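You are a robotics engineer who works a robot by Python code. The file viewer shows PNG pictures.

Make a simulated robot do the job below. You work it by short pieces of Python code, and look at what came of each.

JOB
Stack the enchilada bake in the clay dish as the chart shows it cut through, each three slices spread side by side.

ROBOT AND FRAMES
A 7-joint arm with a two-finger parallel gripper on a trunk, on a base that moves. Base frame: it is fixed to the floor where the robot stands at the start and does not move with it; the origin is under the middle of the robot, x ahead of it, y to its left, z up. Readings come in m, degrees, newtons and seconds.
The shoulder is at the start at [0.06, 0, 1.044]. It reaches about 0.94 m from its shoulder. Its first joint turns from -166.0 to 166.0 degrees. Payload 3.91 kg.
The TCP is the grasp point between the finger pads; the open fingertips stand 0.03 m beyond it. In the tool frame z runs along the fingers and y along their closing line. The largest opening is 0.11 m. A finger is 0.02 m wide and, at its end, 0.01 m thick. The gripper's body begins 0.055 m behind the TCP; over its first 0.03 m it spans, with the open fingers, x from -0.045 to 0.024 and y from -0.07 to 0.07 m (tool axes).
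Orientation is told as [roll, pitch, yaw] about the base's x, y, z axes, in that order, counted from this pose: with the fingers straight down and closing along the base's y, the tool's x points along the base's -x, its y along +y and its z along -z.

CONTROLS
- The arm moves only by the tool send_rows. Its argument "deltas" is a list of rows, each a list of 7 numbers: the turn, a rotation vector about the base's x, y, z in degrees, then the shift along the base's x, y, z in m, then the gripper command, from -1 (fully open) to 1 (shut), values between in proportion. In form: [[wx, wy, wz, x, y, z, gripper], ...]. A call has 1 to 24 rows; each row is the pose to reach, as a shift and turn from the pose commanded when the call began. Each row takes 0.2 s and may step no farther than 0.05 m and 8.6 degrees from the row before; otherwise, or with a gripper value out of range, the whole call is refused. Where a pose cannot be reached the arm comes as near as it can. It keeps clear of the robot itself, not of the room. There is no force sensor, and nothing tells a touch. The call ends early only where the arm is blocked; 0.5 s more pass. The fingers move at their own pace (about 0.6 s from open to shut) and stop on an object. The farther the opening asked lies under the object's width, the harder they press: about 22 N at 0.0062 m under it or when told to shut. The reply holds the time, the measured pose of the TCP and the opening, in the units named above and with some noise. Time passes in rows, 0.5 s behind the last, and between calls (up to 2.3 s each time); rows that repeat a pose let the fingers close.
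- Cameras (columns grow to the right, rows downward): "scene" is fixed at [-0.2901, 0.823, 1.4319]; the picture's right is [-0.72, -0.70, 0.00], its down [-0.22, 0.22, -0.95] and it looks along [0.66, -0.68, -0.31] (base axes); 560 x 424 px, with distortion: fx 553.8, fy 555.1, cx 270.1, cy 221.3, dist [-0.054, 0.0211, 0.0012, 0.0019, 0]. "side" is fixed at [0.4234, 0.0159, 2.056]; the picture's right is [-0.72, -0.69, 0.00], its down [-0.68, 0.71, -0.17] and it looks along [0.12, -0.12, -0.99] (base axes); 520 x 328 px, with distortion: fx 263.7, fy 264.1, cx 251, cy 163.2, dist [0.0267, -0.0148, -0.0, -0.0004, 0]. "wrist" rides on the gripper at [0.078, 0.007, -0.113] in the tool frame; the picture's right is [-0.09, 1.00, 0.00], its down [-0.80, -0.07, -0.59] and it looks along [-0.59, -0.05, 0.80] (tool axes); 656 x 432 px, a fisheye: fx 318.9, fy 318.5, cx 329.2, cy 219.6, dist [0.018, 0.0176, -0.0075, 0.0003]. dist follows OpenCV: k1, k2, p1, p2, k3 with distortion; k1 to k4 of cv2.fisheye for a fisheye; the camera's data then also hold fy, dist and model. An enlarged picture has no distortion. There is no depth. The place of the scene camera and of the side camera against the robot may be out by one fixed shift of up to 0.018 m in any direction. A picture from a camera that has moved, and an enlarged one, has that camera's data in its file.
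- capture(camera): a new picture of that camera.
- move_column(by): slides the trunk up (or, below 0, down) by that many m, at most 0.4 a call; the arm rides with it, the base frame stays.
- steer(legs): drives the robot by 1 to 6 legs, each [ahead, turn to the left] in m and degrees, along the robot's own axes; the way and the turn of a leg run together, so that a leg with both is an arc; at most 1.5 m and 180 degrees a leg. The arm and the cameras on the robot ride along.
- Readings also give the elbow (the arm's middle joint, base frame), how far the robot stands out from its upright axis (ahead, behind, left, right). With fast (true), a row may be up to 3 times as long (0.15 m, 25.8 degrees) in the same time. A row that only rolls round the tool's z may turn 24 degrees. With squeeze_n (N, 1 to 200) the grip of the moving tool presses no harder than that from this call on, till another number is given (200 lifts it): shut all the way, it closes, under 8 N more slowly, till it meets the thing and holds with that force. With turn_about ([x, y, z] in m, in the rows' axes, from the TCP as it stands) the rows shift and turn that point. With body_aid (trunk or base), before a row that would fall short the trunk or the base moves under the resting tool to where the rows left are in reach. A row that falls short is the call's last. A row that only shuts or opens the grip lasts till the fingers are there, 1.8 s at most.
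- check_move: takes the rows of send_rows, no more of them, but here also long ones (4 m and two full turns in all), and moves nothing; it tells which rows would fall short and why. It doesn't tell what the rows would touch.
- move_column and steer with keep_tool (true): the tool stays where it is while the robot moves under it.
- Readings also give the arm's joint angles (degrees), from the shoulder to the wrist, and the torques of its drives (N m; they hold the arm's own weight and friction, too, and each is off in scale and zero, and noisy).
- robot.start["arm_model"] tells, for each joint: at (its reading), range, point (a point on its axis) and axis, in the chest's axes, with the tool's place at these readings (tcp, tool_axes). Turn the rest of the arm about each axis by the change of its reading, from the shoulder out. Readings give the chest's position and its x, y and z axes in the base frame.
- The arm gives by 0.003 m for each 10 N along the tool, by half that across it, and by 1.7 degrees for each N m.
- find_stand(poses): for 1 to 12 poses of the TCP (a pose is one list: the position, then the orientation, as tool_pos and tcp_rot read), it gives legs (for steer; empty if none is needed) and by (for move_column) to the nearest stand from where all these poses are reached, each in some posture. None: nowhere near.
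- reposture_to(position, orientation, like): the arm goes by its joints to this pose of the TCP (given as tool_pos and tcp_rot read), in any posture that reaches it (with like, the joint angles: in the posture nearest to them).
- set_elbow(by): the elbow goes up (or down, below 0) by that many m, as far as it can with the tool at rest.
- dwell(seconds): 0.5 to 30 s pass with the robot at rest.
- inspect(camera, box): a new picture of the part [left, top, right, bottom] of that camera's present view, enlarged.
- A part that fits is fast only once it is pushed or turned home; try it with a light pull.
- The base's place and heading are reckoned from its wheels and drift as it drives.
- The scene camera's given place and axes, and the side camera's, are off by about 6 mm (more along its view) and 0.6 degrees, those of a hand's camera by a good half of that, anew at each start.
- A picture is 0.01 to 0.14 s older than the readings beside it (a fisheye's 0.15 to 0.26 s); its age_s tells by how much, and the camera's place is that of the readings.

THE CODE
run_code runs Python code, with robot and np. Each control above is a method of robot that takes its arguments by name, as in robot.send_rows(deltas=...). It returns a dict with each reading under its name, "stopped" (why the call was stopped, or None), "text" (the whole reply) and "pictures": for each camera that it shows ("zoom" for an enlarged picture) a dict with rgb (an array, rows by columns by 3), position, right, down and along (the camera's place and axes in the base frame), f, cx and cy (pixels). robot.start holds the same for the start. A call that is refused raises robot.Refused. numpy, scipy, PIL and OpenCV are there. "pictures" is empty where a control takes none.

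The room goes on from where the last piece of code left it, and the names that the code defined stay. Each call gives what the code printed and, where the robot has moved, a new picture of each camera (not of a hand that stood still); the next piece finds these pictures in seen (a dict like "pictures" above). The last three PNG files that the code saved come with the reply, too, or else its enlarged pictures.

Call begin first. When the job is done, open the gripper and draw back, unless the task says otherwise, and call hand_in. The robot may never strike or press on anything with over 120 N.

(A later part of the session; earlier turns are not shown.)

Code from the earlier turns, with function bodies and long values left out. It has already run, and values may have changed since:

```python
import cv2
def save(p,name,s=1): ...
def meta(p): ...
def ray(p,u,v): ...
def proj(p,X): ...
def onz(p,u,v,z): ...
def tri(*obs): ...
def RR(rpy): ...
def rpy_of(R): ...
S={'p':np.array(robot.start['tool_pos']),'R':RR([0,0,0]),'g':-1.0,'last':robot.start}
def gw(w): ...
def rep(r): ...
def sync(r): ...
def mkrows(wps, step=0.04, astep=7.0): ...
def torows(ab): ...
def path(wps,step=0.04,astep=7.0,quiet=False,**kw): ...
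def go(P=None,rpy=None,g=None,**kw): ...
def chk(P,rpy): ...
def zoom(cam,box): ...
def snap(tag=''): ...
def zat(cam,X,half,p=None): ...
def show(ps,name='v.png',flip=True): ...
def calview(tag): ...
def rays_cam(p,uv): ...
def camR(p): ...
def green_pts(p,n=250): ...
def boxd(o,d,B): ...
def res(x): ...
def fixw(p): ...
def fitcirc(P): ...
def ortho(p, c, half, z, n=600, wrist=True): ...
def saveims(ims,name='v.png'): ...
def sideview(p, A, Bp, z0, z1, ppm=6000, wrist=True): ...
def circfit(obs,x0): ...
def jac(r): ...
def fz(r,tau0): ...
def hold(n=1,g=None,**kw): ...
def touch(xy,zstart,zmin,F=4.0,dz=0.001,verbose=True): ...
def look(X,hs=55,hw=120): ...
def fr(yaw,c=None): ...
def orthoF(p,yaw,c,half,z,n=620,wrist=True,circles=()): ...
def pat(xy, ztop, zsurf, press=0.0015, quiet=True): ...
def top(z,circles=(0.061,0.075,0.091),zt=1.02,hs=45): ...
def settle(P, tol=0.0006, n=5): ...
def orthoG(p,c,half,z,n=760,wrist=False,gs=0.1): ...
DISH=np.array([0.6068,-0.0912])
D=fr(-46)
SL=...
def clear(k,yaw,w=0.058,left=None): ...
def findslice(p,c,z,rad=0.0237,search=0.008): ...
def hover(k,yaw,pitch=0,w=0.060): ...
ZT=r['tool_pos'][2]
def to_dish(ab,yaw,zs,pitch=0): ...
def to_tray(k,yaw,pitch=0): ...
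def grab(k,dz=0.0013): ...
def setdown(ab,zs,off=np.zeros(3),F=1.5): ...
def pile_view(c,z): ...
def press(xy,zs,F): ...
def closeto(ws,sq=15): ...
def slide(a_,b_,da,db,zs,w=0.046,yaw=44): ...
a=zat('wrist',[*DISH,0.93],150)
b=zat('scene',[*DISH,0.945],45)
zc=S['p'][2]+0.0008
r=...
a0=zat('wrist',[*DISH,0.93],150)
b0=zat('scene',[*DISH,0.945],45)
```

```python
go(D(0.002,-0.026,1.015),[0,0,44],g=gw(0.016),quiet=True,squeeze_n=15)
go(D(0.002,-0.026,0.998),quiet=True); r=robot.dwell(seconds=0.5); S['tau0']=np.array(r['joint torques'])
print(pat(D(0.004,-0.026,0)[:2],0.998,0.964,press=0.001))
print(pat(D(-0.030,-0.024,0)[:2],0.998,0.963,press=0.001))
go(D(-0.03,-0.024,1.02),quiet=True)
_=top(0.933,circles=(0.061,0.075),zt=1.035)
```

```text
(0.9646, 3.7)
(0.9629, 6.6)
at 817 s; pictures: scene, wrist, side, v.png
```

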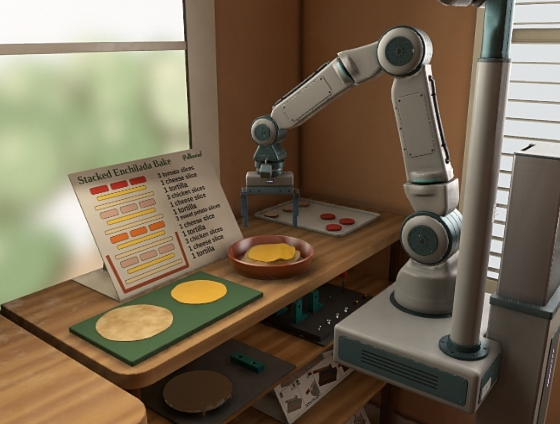

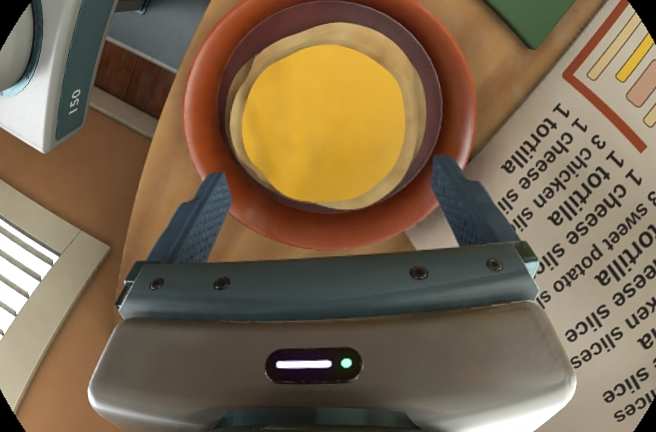

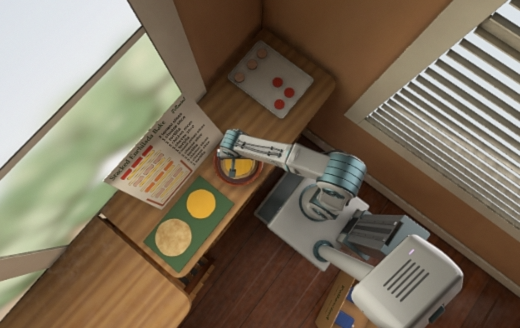

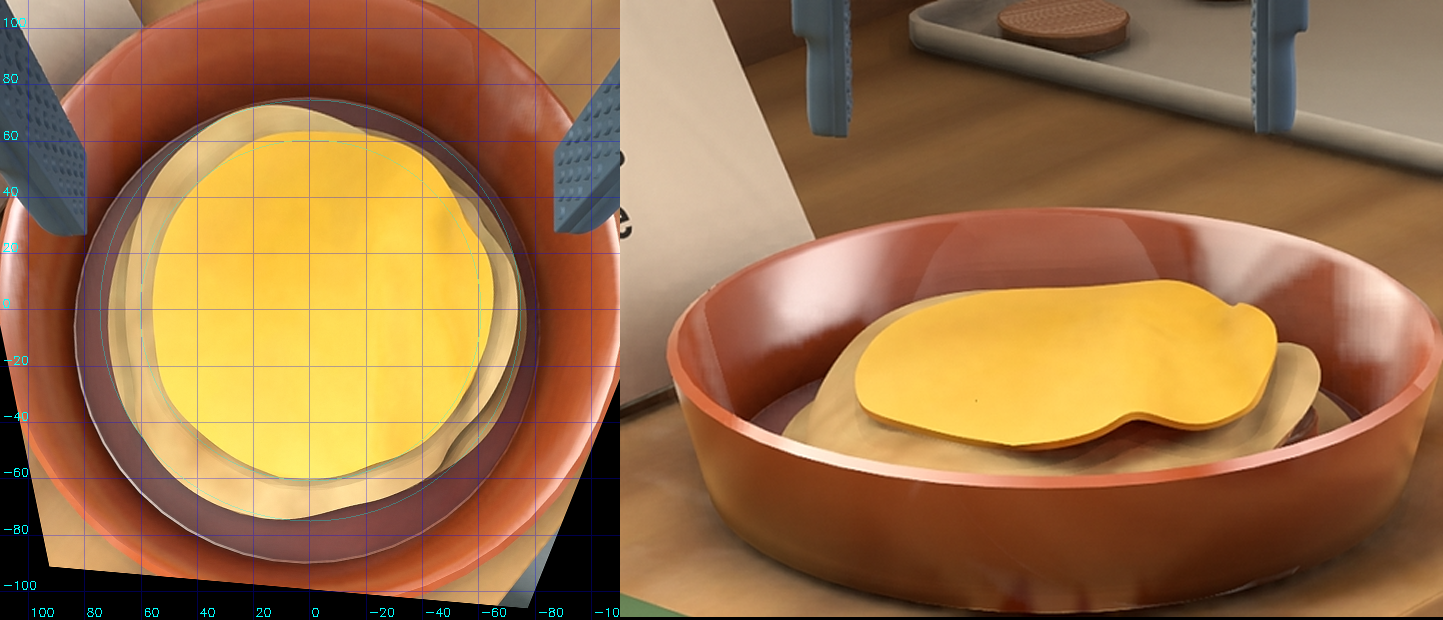

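```python
go([0.63,-0.29,1.05],[0,0,-20],quiet=True)
go([0.84,-0.465,1.03],[0,-8,0],quiet=True); p=snap('back'); rep(S['last'])
t2=zoom('wrist',[150,20,500,280])
go([0.81,-0.465,1.03],[0,-30,0],quiet=True); p2=snap('back2')
saveims([orthoF(t2,5.5,[0.885,-0.465],0.14,0.911,n=840),p2['rgb'][::-1,::-1]])
```

```text
t 821.3 pos [0.8388, -0.4683, 1.0281] rot [-0.1, -7.6, 0.3] w 0.11 q [32.5, 42.9, 4.5, 64.1, 0.0, 65.9, -23.5]
at 823 s; pictures: scene, wrist, side, v.png
```

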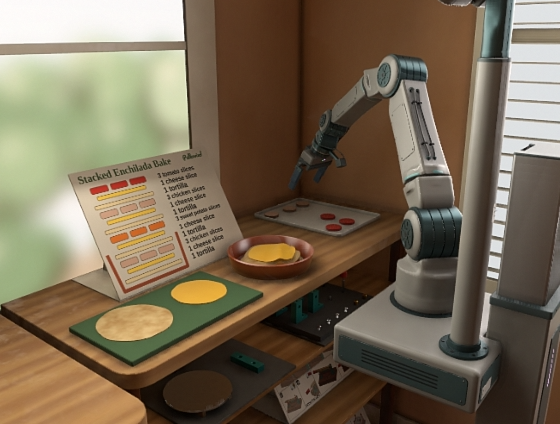

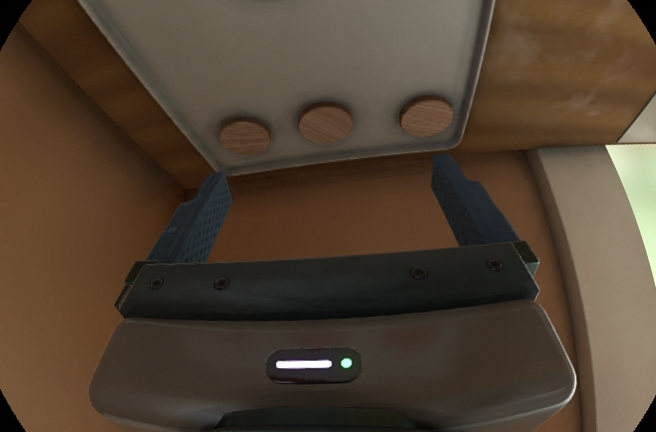

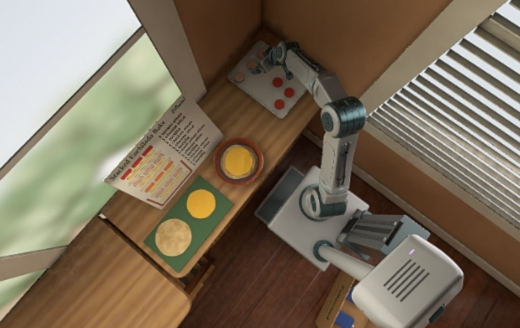

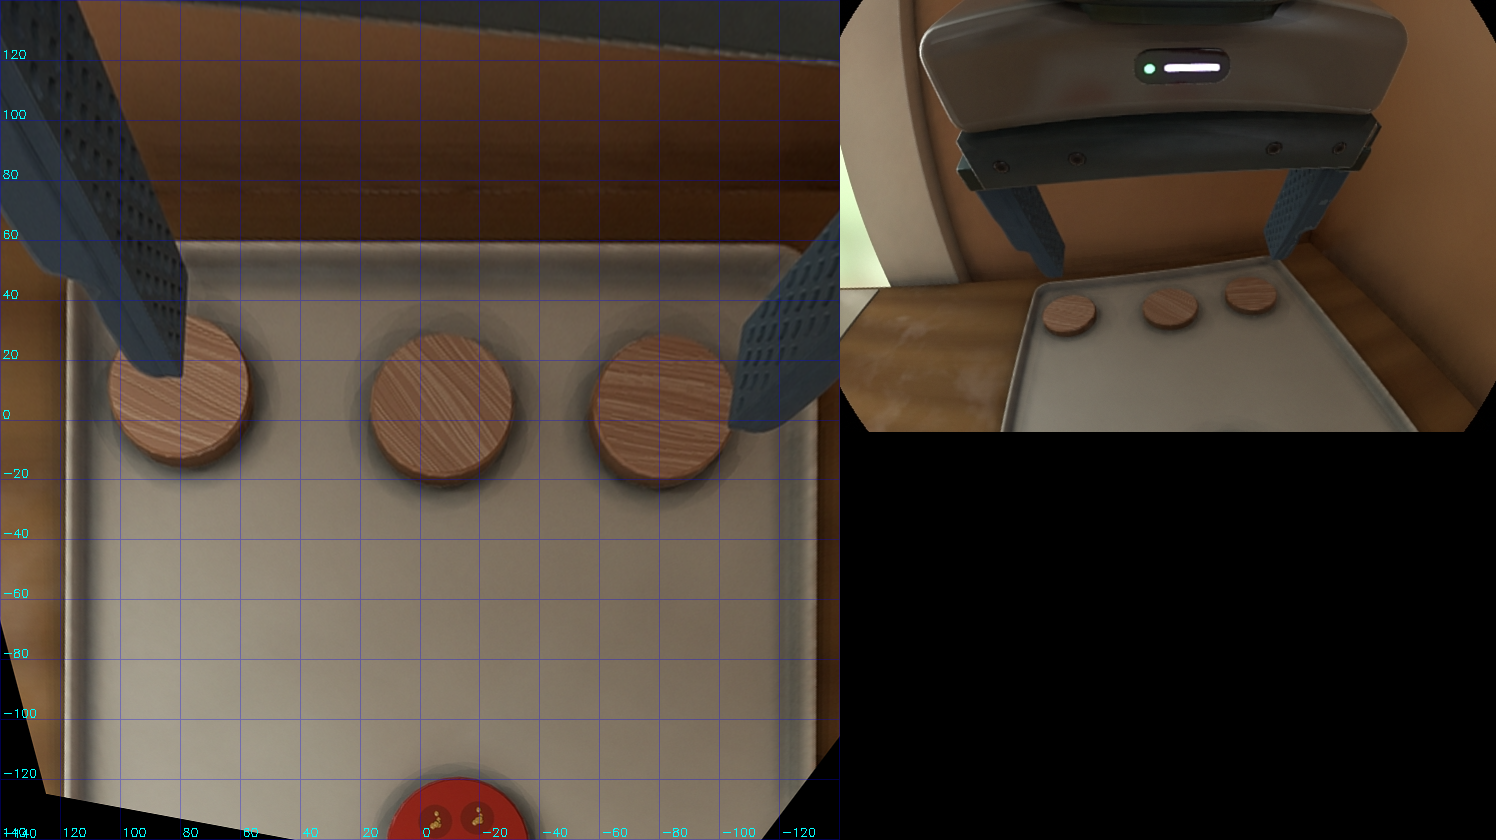

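```python
T0=fr(5.5,[0.885,-0.465])
SL['c1']=tuple(T0(0.011,0.080,0)[:2]); SL['c2']=tuple(T0(0.005,-0.007,0)[:2]); SL['c3']=tuple(T0(0.005,-0.081,0)[:2])
def tipoff(R):
    th=np.arccos(min(1,-R[2,2])); fw=-R[:,0].copy(); fw[2]=0; fw/=np.linalg.norm(fw)
    return -0.03*R[:,2]+np.array([0,0,-0.03+0.0095*np.sin(th)])+fw*min(0.004,th*0.02)
def grab(k,dz=0.0013):
    c=np.array(SL[k]); off=tipoff(S['R'])
    P=np.r_[c,ZT+dz]+off
    r=go(P+[0,0,0.016],step=0.012,quiet=True); r=settle(P+[0,0,0.016],tol=0.0012,n=4)
    r=robot.dwell(seconds=0.5); S['tau0']=np.array(r['joint torques'])
    for h in (0.008,0.002):
        r=go(P+[0,0,h],step=0.004,quiet=True); f=fz(r,S['tau0'])
        if f>4: rep(r); go(P+[0,0,0.03]); raise RuntimeError('met something %.1f'%f)
    r=go(P,quiet=True); r=settle(P,tol=0.0009); e=np.array(r['tool_pos'])-P
    r=hold(1,gw(0.051)); r=hold(4,gw(0.043),squeeze_n=5)
    r=go(P+[0,0,0.035],step=0.008,quiet=True); print(k,'grip err',e*1000,'w',r['grip_width'])
    assert r['grip_width']>0.044
    return e
def to_dish(ab,yaw,zs,pitch=0):
    p=S['p'].copy(); R=RR([0,pitch,yaw]); off=tipoff(R); zt=max(1.02,zs+0.06)
    path([([p[0]-0.02,p[1],1.02],None,None,0.025),([0.63,-0.29,1.035],RR([0,pitch,(yaw+rpy_of(S['R'])[2])/2]),None,0.04),(D(*ab,zt)+off,R,None,0.035),(D(*ab,zs+0.025)+off,None,None,0.02)],quiet=True,astep=8)
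    return off
def setdown(ab,zs,off=np.zeros(3),F=2.8):
    xy=(D(*ab,0)+off)[:2]
    r,f=touch(xy,zs+0.007+off[2],zs-0.003+off[2],F=F,verbose=False); print('set down at',r['tool_pos'],'f %.1f'%f,'w',r['grip_width'])
    z=r['tool_pos'][2]
    r=go([*xy,z+0.001],quiet=True); print(' release at',r['tool_pos'])
    hold(3,gw(0.056),squeeze_n=15)
    go([*xy,z+0.02],step=0.007,quiet=True); go([*xy,max(1.02,zs+0.06)],quiet=True)
    return z
z,vis=hover('c2',3,-8); e=grab('c2'); a0=zat('wrist',[*SL['c2'],0.94],90); del SL['c2']
ab=(0.029,0.012); off=to_dish(ab,-16,0.964,pitch=-8); setdown(ab,0.964,off)
_=top(0.941,circles=(0.061,0.075),zt=1.04); saveims([vis,a0['rgb'][::-1,::-1]],'v0.png')
```

```text
c2 found [ 0.8914 -0.4719] shift [ 0.8 -0.4] score 0.060
c2 grip err [0.1329 0.8609 0.2698] w 0.0452
set down at [0.6342, -0.1045, 0.9646] f 4.2 w 0.0454
 release at [0.6338, -0.1049, 0.967]
at 856 s; pictures: scene, wrist, side, v.png, v0.png
```

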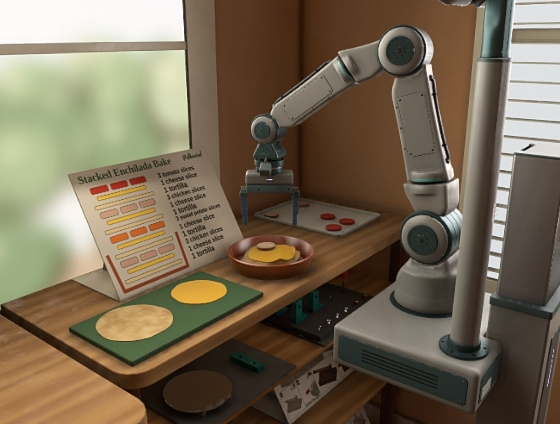

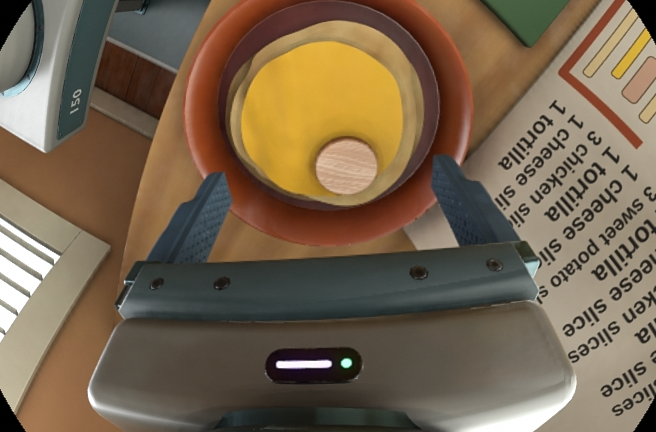

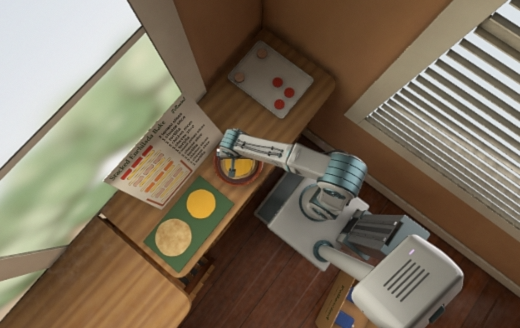

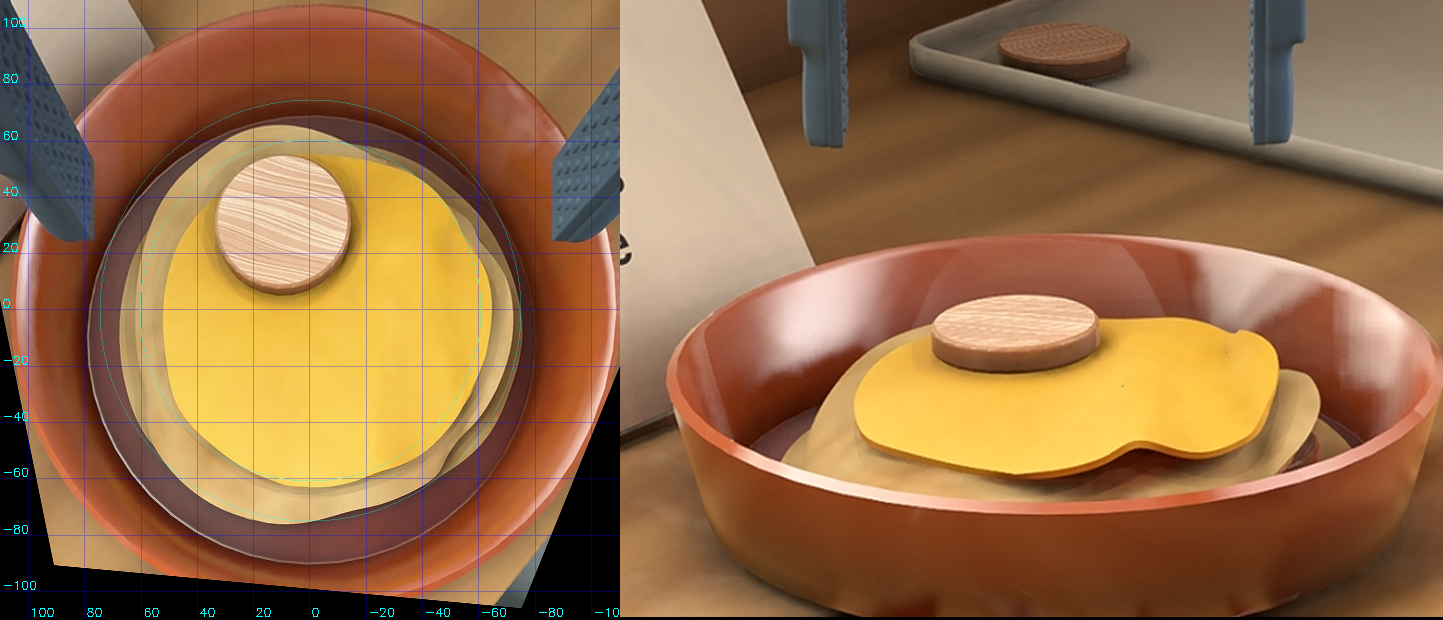

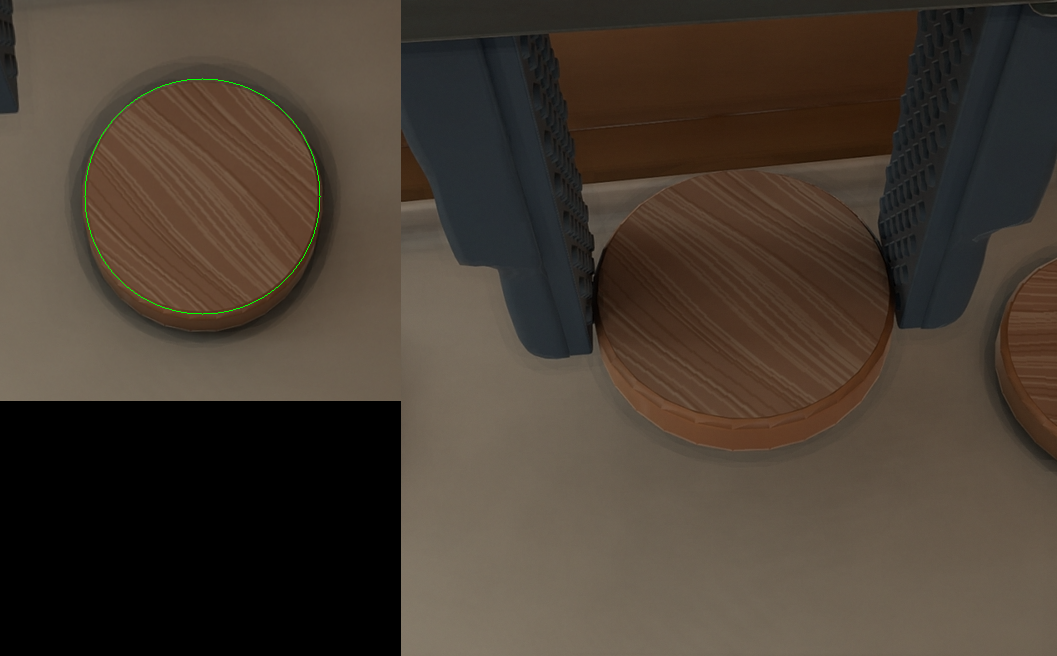

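```python
go([0.63,-0.29,1.05],[0,0,-20],quiet=True)
go([0.80,-0.50,1.03],[0,-16,-8],quiet=True,g=gw(0.057),squeeze_n=15)
R=RR([0,-16,-8]); P=np.r_[SL['c3'],ZT+0.0013]+tipoff(R); print(P); chk(P,[0,-16,-8]); chk(P+[0.012,-0.006,0],[0,-16,-8])
def hover(k,yaw,pitch=0,w=0.060):
    c=np.array(SL[k]); R=RR([0,pitch,yaw]); tip=np.r_[c,0.95]
    go(tip-0.075*R[:,2],[0,pitch,yaw],g=gw(w),quiet=True,squeeze_n=15)
    go(tip-0.03*R[:,2],quiet=True,step=0.02); robot.dwell(seconds=0.5)
    z=zat('wrist',np.r_[c,0.911],100); c2,sc,vis=findslice(z,c,0.911)
    print(k,'found',c2,'shift',(c2-c)*1000,'score %.3f'%sc); SL[k]=tuple(c2); return z,vis
z,vis=hover('c3',-8,-16,w=0.057); rep(S['last'])
saveims([orthoF(z,-8,SL['c3'],0.07,0.911),vis])
```

```text
[ 0.8935 -0.5446  0.9359]
every row is in reach
every row is in reach
c3 found [ 0.8981 -0.5451] shift [0.4 0. ] score 0.060
t 862.3 pos [0.8935, -0.5456, 0.978] rot [0.1, -16.2, -7.8] w 0.0572 q [35.9, 56.0, 3.2, 48.5, 3.5, 60.5, -21.9]
at 863 s; pictures: scene, wrist, side, v.png
```

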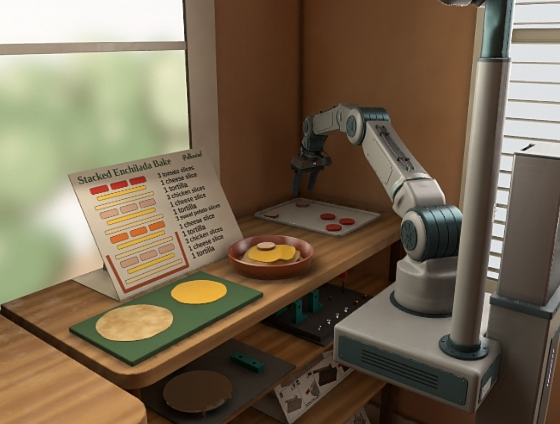

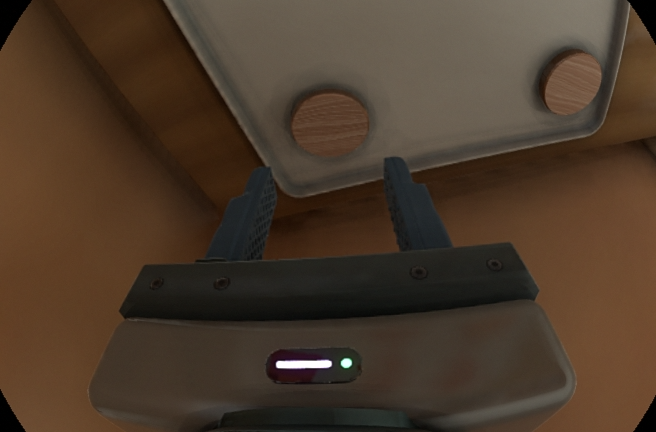

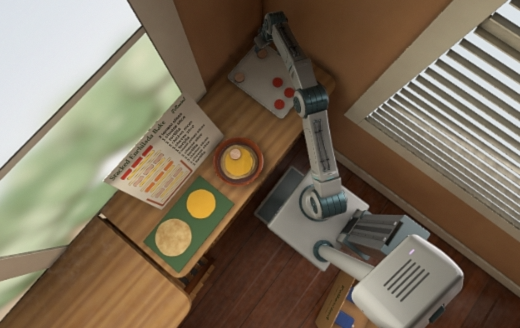

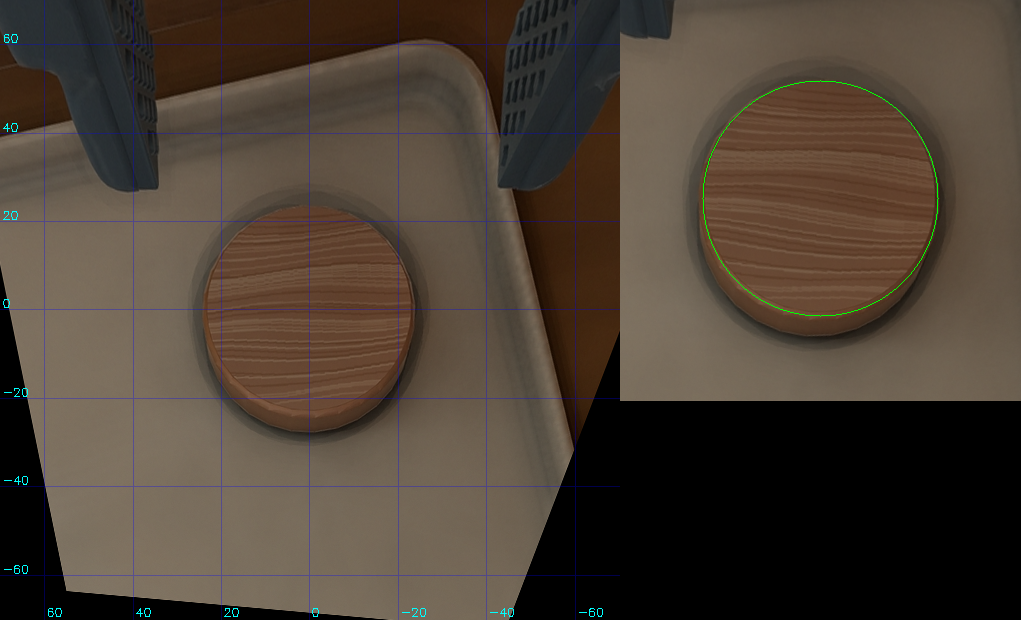

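```python
e=grab('c3'); a0=zat('wrist',[*SL['c3'],0.94],90); del SL['c3']
ab=(-0.026,0.013); off=to_dish(ab,-70,0.964,pitch=-16); setdown(ab,0.964,off)
a,b=top(0.941,circles=(0.061,0.075),zt=1.04)
go([0.63,-0.29,1.05],[0,0,-60],quiet=True)
go([0.82,-0.39,1.03],[0,0,-84.5],quiet=True,g=gw(0.056),squeeze_n=15)
go([0.86,-0.385,0.99],quiet=True); p=snap('c1')
saveims([a0['rgb'][::-1,::-1],p['rgb'][::-1,::-1]],'v0.png')
```

```text
c3 grip err [ 0.6871 -0.5463 -0.5564] w 0.0455
set down at [0.5973, -0.0612, 0.9659] f 6.2 w 0.0455
 release at [0.5978, -0.0601, 0.9664]
at 892 s; pictures: scene, wrist, side, v.png, v0.png
```

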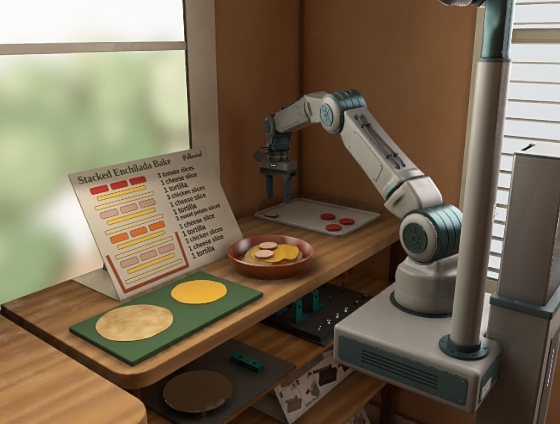

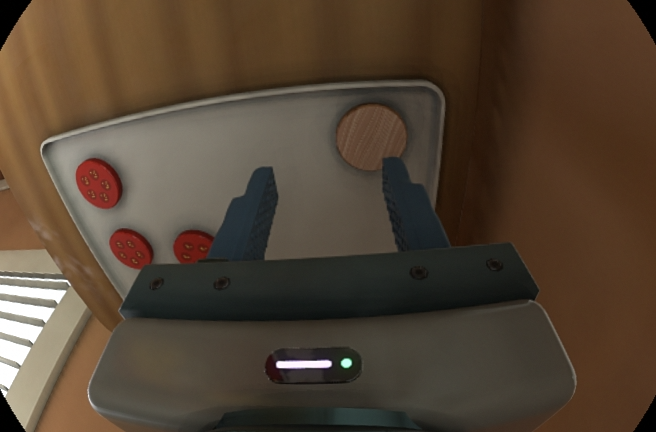

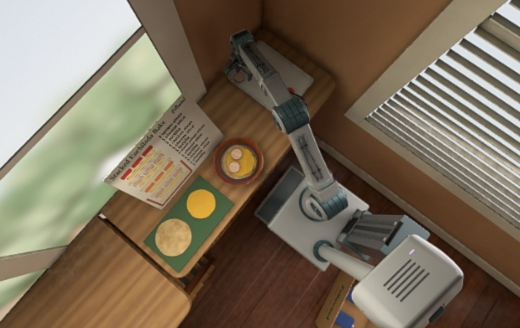

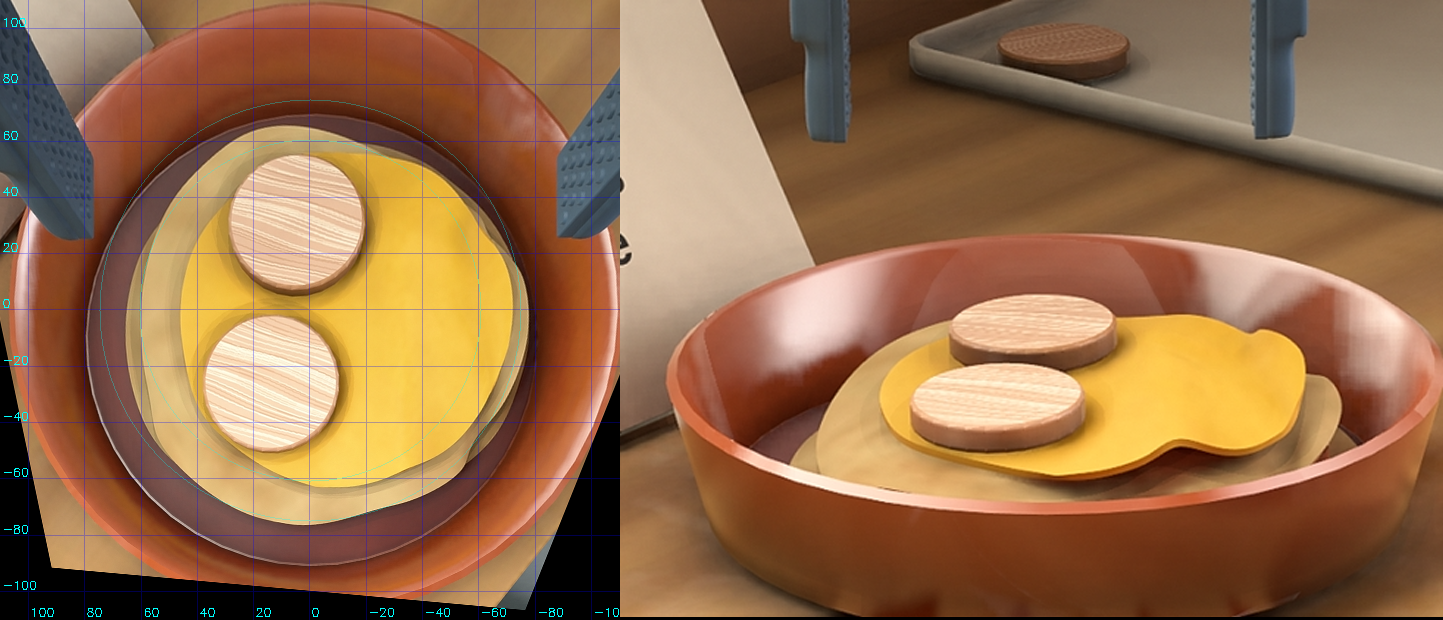

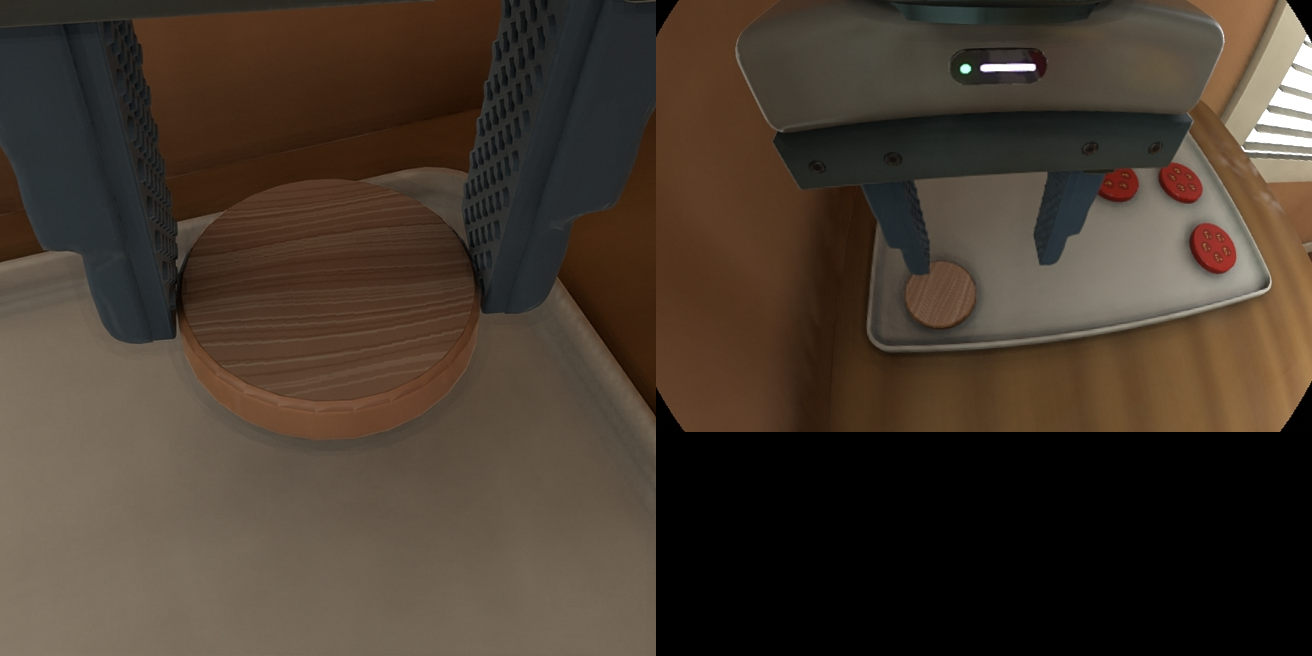

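```python
def setdown(ab,zs,off=np.zeros(3),F=2.5):
    xy=(D(*ab,0)+off)[:2]
    r,f=touch(xy,zs+0.007+off[2],zs-0.003+off[2],F=F,verbose=False); print('set down at',r['tool_pos'],'f %.1f'%f,'w',r['grip_width'])
    z=r['tool_pos'][2]
    for dz in (0.0015,0.002,0.0025,0.003):
        r=go([*xy,z+dz],quiet=True); f=fz(r,S['tau0'])
        if f<1.0 and r['tool_pos'][2]>z+0.0006: break
    print(' release at',r['tool_pos'],'f %.1f'%f)
    hold(3,gw(0.054),squeeze_n=15)
    go([*xy,z+0.02],step=0.007,quiet=True); go([*xy,max(1.02,zs+0.06)],quiet=True)
    return z
z=zat('wrist',[*SL['c1'],0.911],100); c2,sc,vis=findslice(z,np.array(SL['c1']),0.911); print(c2,SL['c1'],sc)
r=go([*SL['c1'],0.975],step=0.01); r=robot.dwell(seconds=0.5); print(r['joint torques'])
z=zat('wrist',[*SL['c1'],0.911],100); c2,sc,vis=findslice(z,np.array(SL['c1']),0.911); print(c2,sc); SL['c1']=tuple(c2)
b=zat('scene',[*SL['c1'],1.02],70); s=zat('side',[*SL['c1'],1.05],45)
saveims([orthoF(z,5.5,SL['c1'],0.07,0.911),b['rgb'],s['rgb']])
```

```text
[ 0.8875 -0.3835] (np.float64(0.8882816979804211), np.float64(-0.38431400085290324)) 0.051202603
t 893.1 pos [0.8892, -0.3853, 0.9739] rot [-0.2, 0.0, -84.2] w 0.0556 q [17.2, 54.4, -8.8, 51.5, 7.2, 74.7, 66.0]  
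[0.53, -24.6, -0.5, -8.01, -0.2, 0.02, 0.16]
[ 0.8867 -0.3851] 0.059999995
at 894 s; pictures: scene, wrist, side, v.png
```

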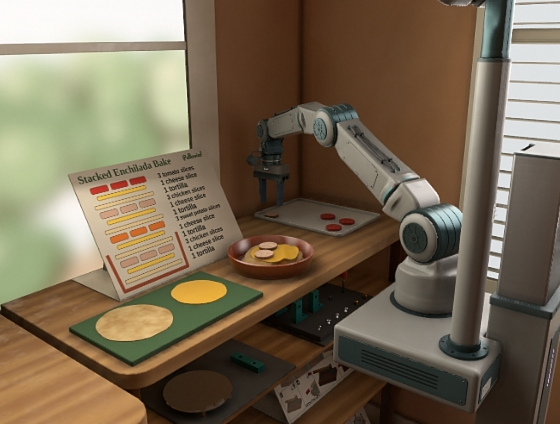

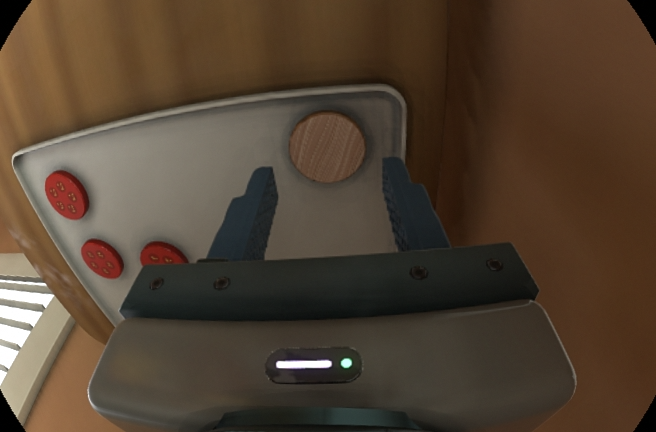

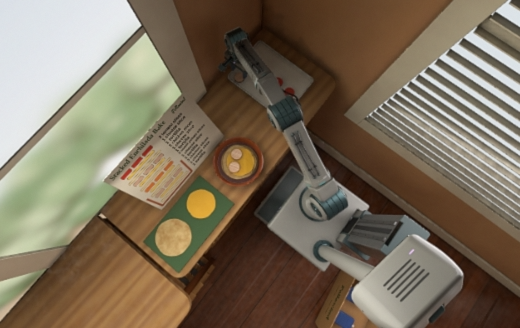

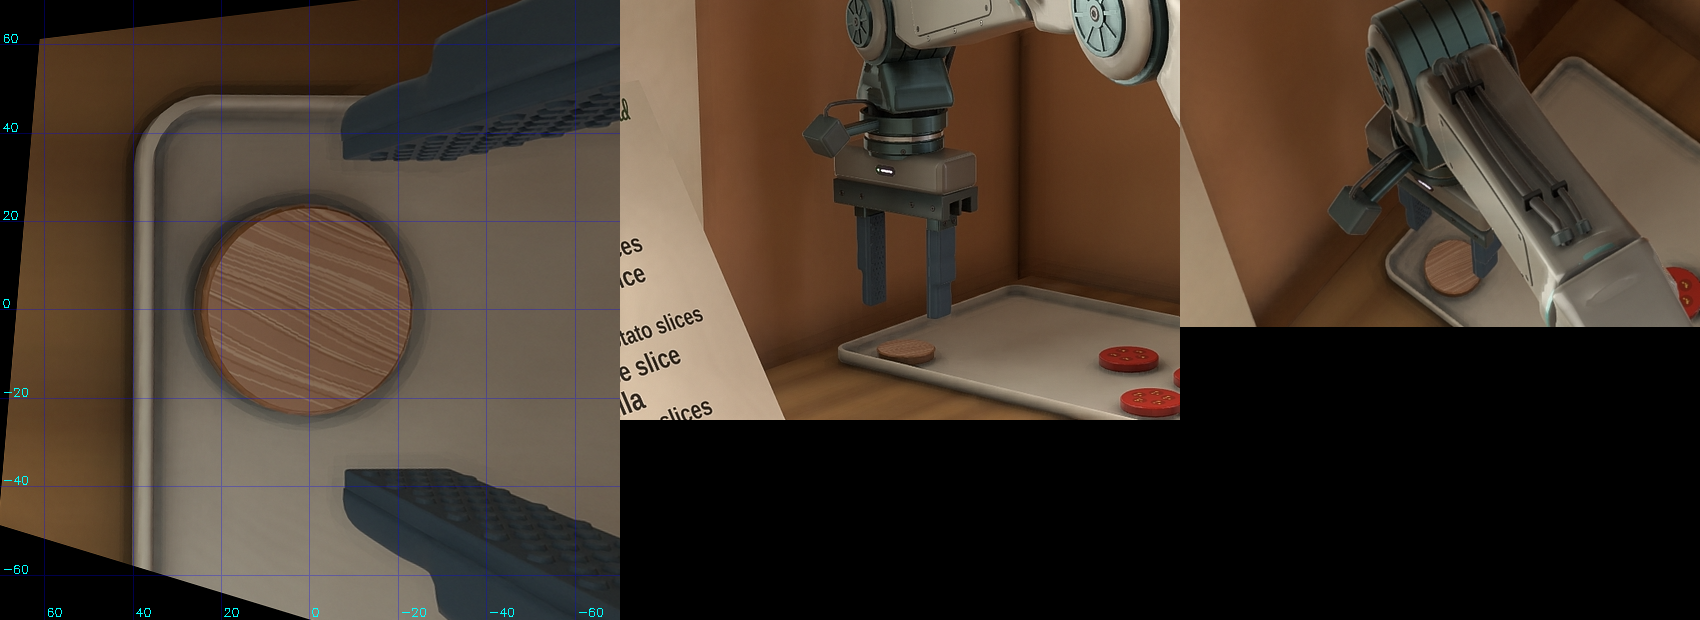

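```python
e=grab('c1'); del SL['c1']
ab=(0.002,-0.041); off=to_dish(ab,35,0.965); setdown(ab,0.965,off)
a,b=top(0.941,circles=(0.061,0.075),zt=1.04)
```

```text
c1 grip err [ 0.5183 -1.986  -0.5   ] w 0.0454
set down at [0.5779, -0.1205, 0.9628] f 3.2 w 0.0455
 release at [0.5771, -0.1212, 0.9652] f 2.0
at 927 s; pictures: scene, wrist, side, v.png
```

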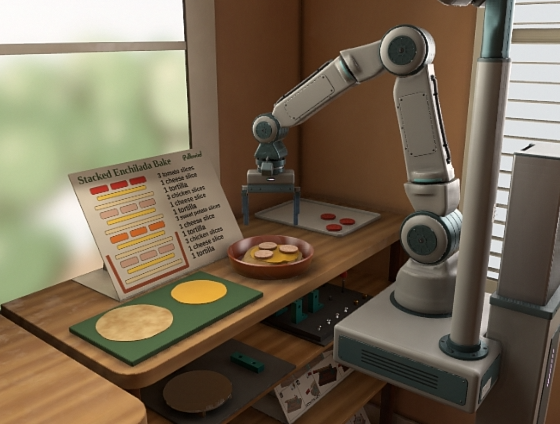

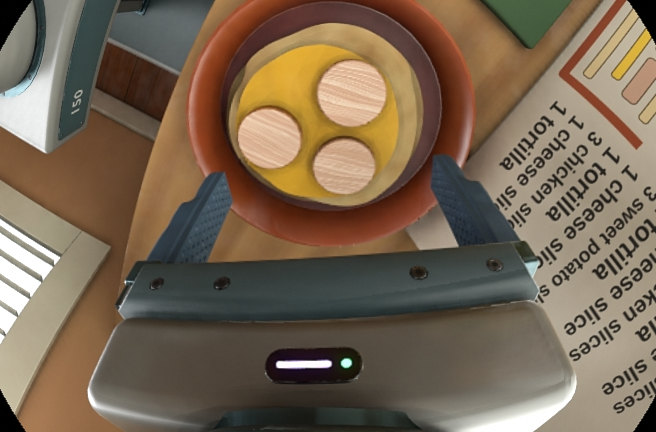

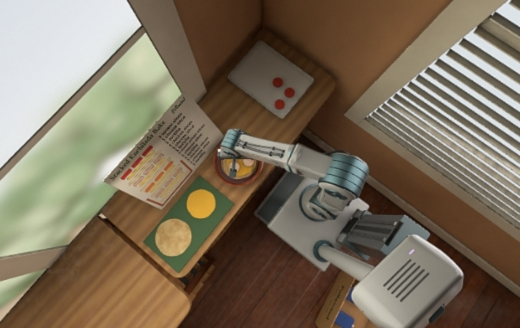

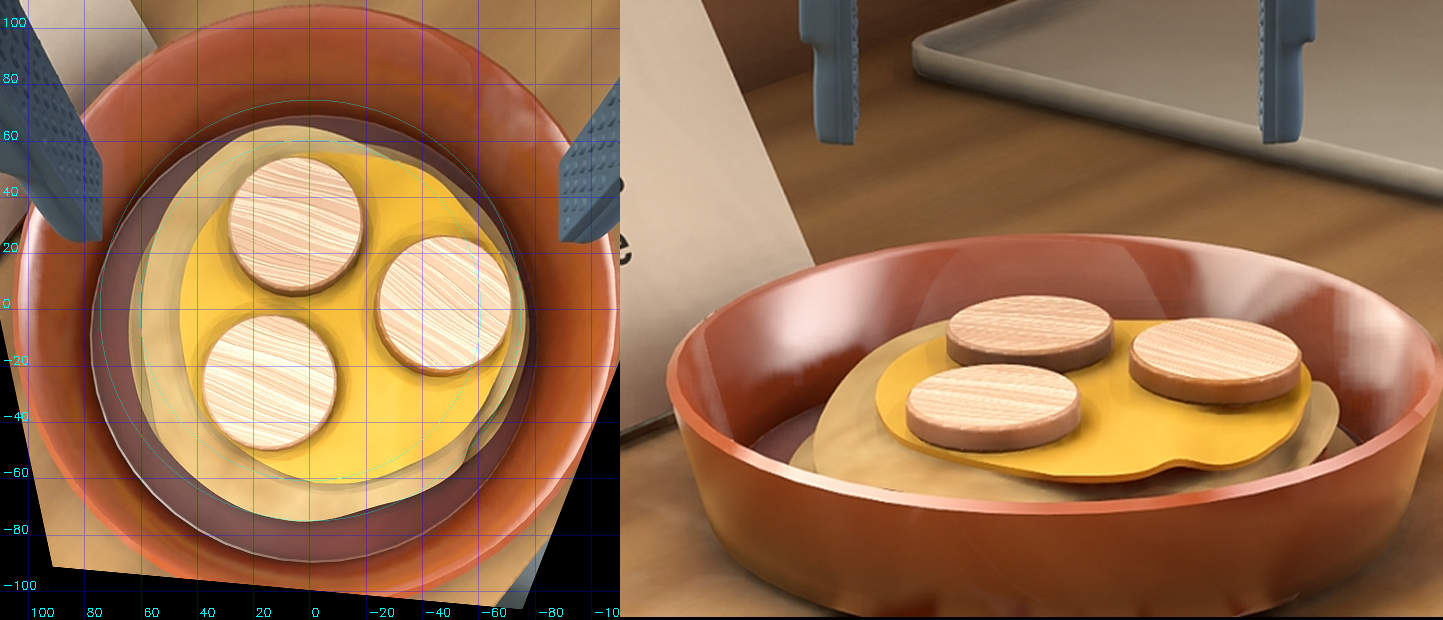

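```python
go(D(0.002,-0.046,1.0),[0,0,44],g=gw(0.058),quiet=True,squeeze_n=15); robot.dwell(seconds=0.5)
z=zat('wrist',D(0.002,-0.046,0.943),100); c,sc,vis=findslice(z,D(0.002,-0.046,0)[:2],0.9435); 
ex=D(1,0,0)[:2]-DISH; ey=D(0,1,0)[:2]-DISH; ab=np.array([(c-DISH)@ex,(c-DISH)@ey]); print(ab,sc)
saveims([vis,z['rgb'][::-1,::-1]])
```

```text
[-0.0004 -0.0393] 0.009154093
at 930 s; pictures: scene, wrist, side, v.png
```

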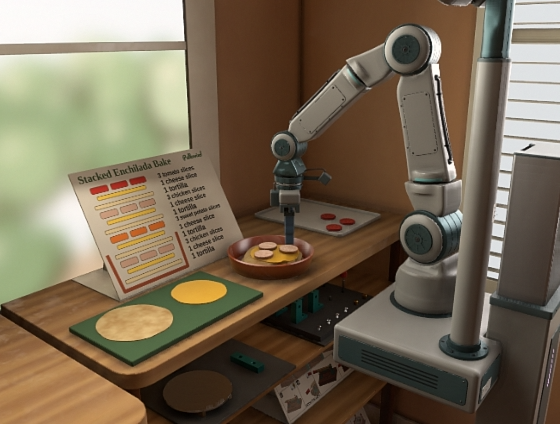

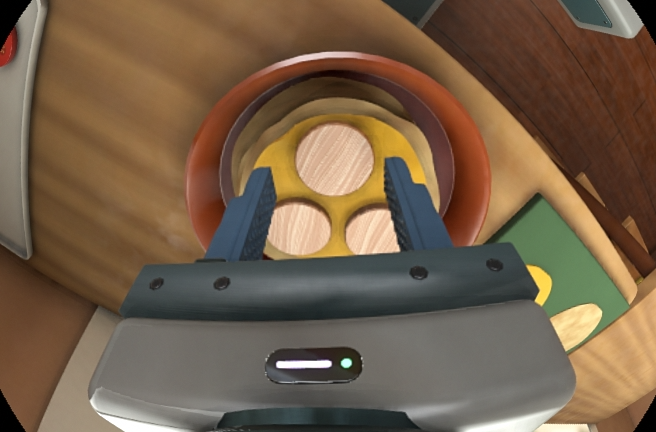

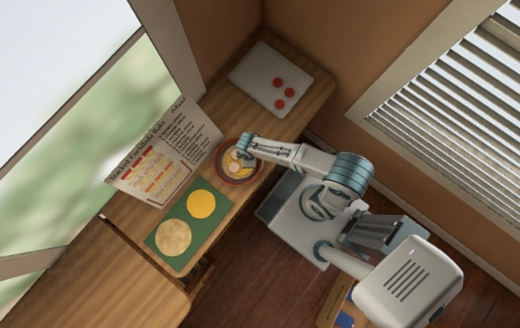

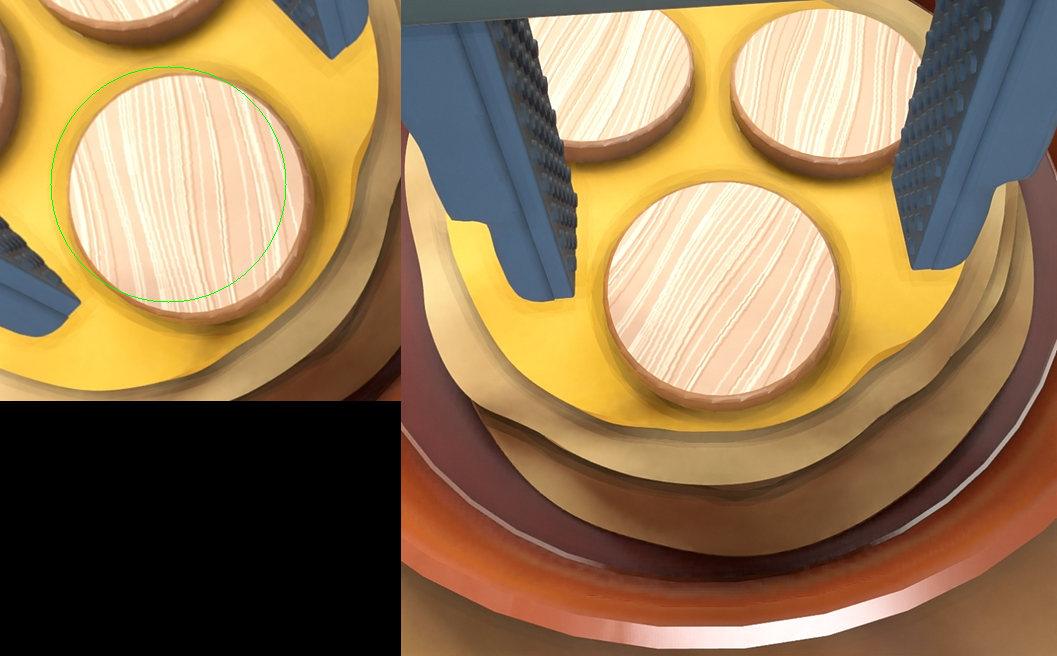

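```python
go(D(0.001,-0.043,0.98),quiet=True,step=0.01); settle(D(0.001,-0.043,0.98),tol=0.001,n=3)
r=robot.dwell(seconds=0.5); S['tau0']=np.array(r['joint torques'])
r=go(D(0.001,-0.043,0.9672),step=0.004); print(fz(r,S['tau0']))
hold(1,gw(0.051)); r=hold(4,gw(0.043),squeeze_n=5); print(r['grip_width'])
go(D(0.001,-0.043,0.972),step=0.003,quiet=True); go(D(0.001,-0.037,0.972),step=0.003,quiet=True)
r=go(D(0.001,-0.037,0.9667),step=0.002); print(fz(r,S['tau0']))
hold(3,gw(0.055),squeeze_n=15)
go(D(0.001,-0.037,1.0),step=0.007,quiet=True)
go(D(0.002,0.012,1.0),g=gw(0.046),quiet=True)
go(D(0.002,0.012,0.985),quiet=True)
r,f=touch(D(0.002,0.012,0)[:2],0.978,0.965,F=5.5,verbose=False); print(r['tool_pos'],f); zc=S['p'][2]
r=go(D(0.002,0.017,zc),step=0.0017); print(fz(r,S['tau0']))
go(D(0.002,0.017,1.005),step=0.008,quiet=True)
a,b=top(0.942,circles=(0.061,0.075),zt=1.04)
```

```text
t 934.2 pos [0.5753, -0.1222, 0.9674] rot [0.2, -0.1, 44.1] w 0.0578 q [7.4, 9.3, 16.8, 130.5, -3.8, 40.8, -26.0]  
-0.9192704389431087
0.0449
t 938.8 pos [0.5798, -0.1183, 0.9685] rot [0.2, 0.0, 44.1] w 0.0449 q [10.1, 10.2, 20.5, 129.6, -5.2, 41.0, -24.1]  
0.554524654308515
[0.6172, -0.0842, 0.9721] 7.263666948622753
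t 949.4 pos [0.6199, -0.0819, 0.9721] rot [0.2, 0.3, 44.1] w 0.0461 q [5.8, 16.1, 20.7, 120.6, -7.9, 44.9, -18.3]  
3.5237253842132974
at 954 s; pictures: scene, wrist, side, v.png
```

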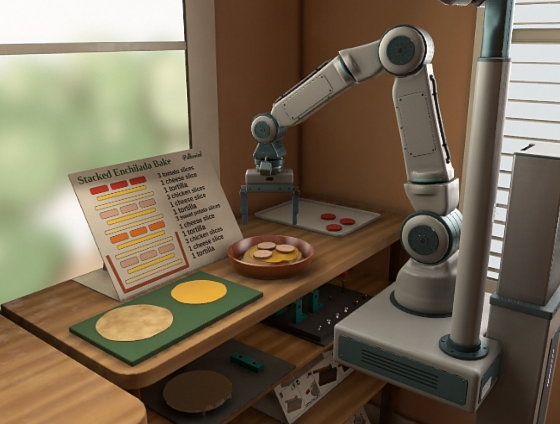

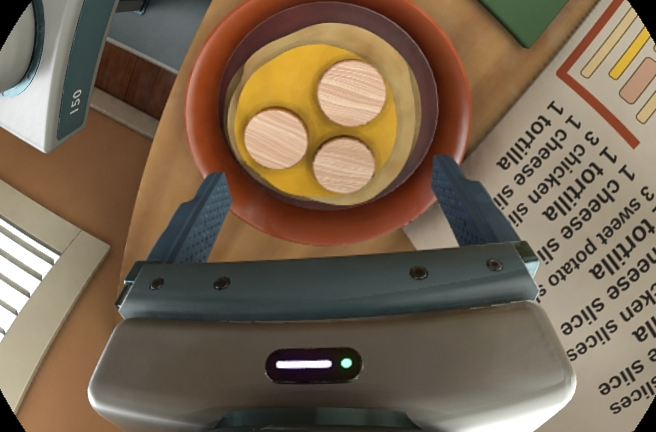

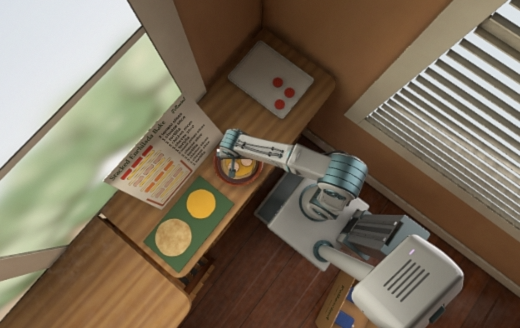

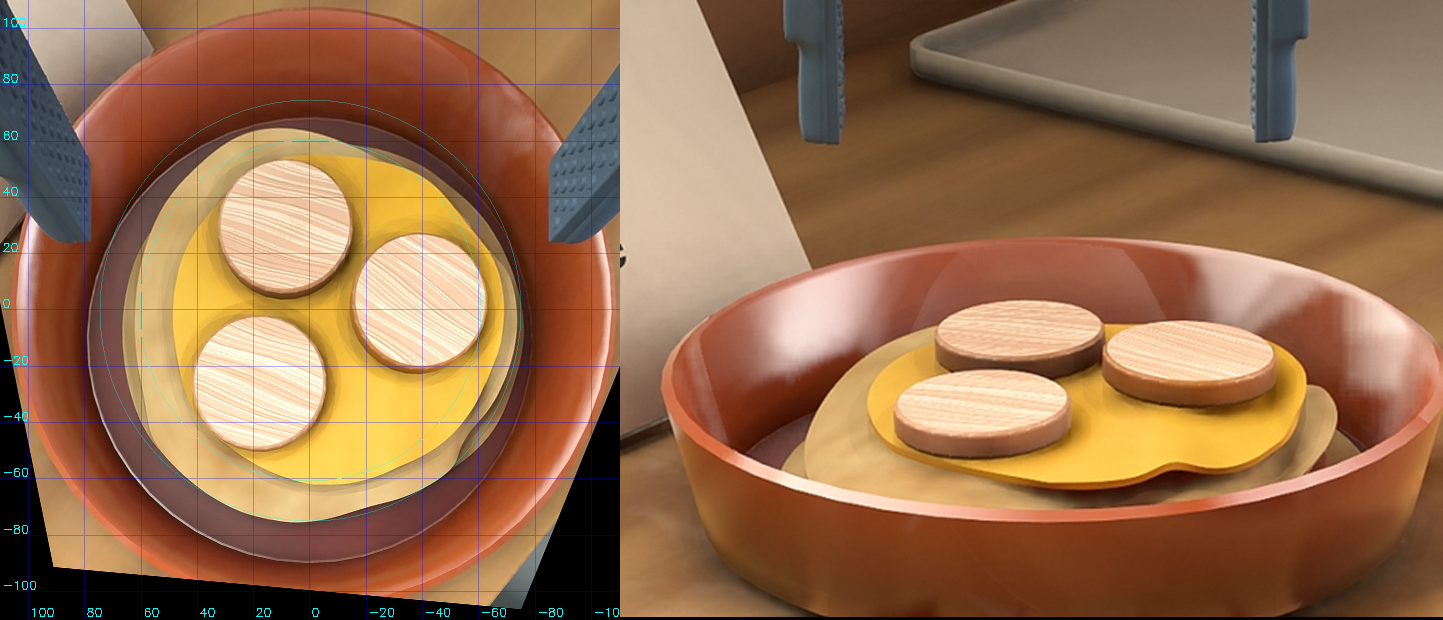

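```python
go([0.57,0.1,1.06],[0,0,0],quiet=True)
a=pile_view([0.590,0.147],0.914); oc=orthoF(a,0,[0.590,0.147],0.1,0.9145,circles=(0.061,))
a=pile_view([0.576,0.32],0.914); ot=orthoF(a,0,[0.576,0.32],0.1,0.914,circles=(0.075,))
saveims([ot,oc]); rep(S['last'])
```

```text
t 959.5 pos [0.5648, 0.3198, 1.0178] rot [-0.3, 0.2, -0.1] w 0.1098 q [-39.6, 43.7, 22.9, 66.9, -16.4, 72.7, 67.9]
at 960 s; pictures: scene, wrist, side, v.png
```

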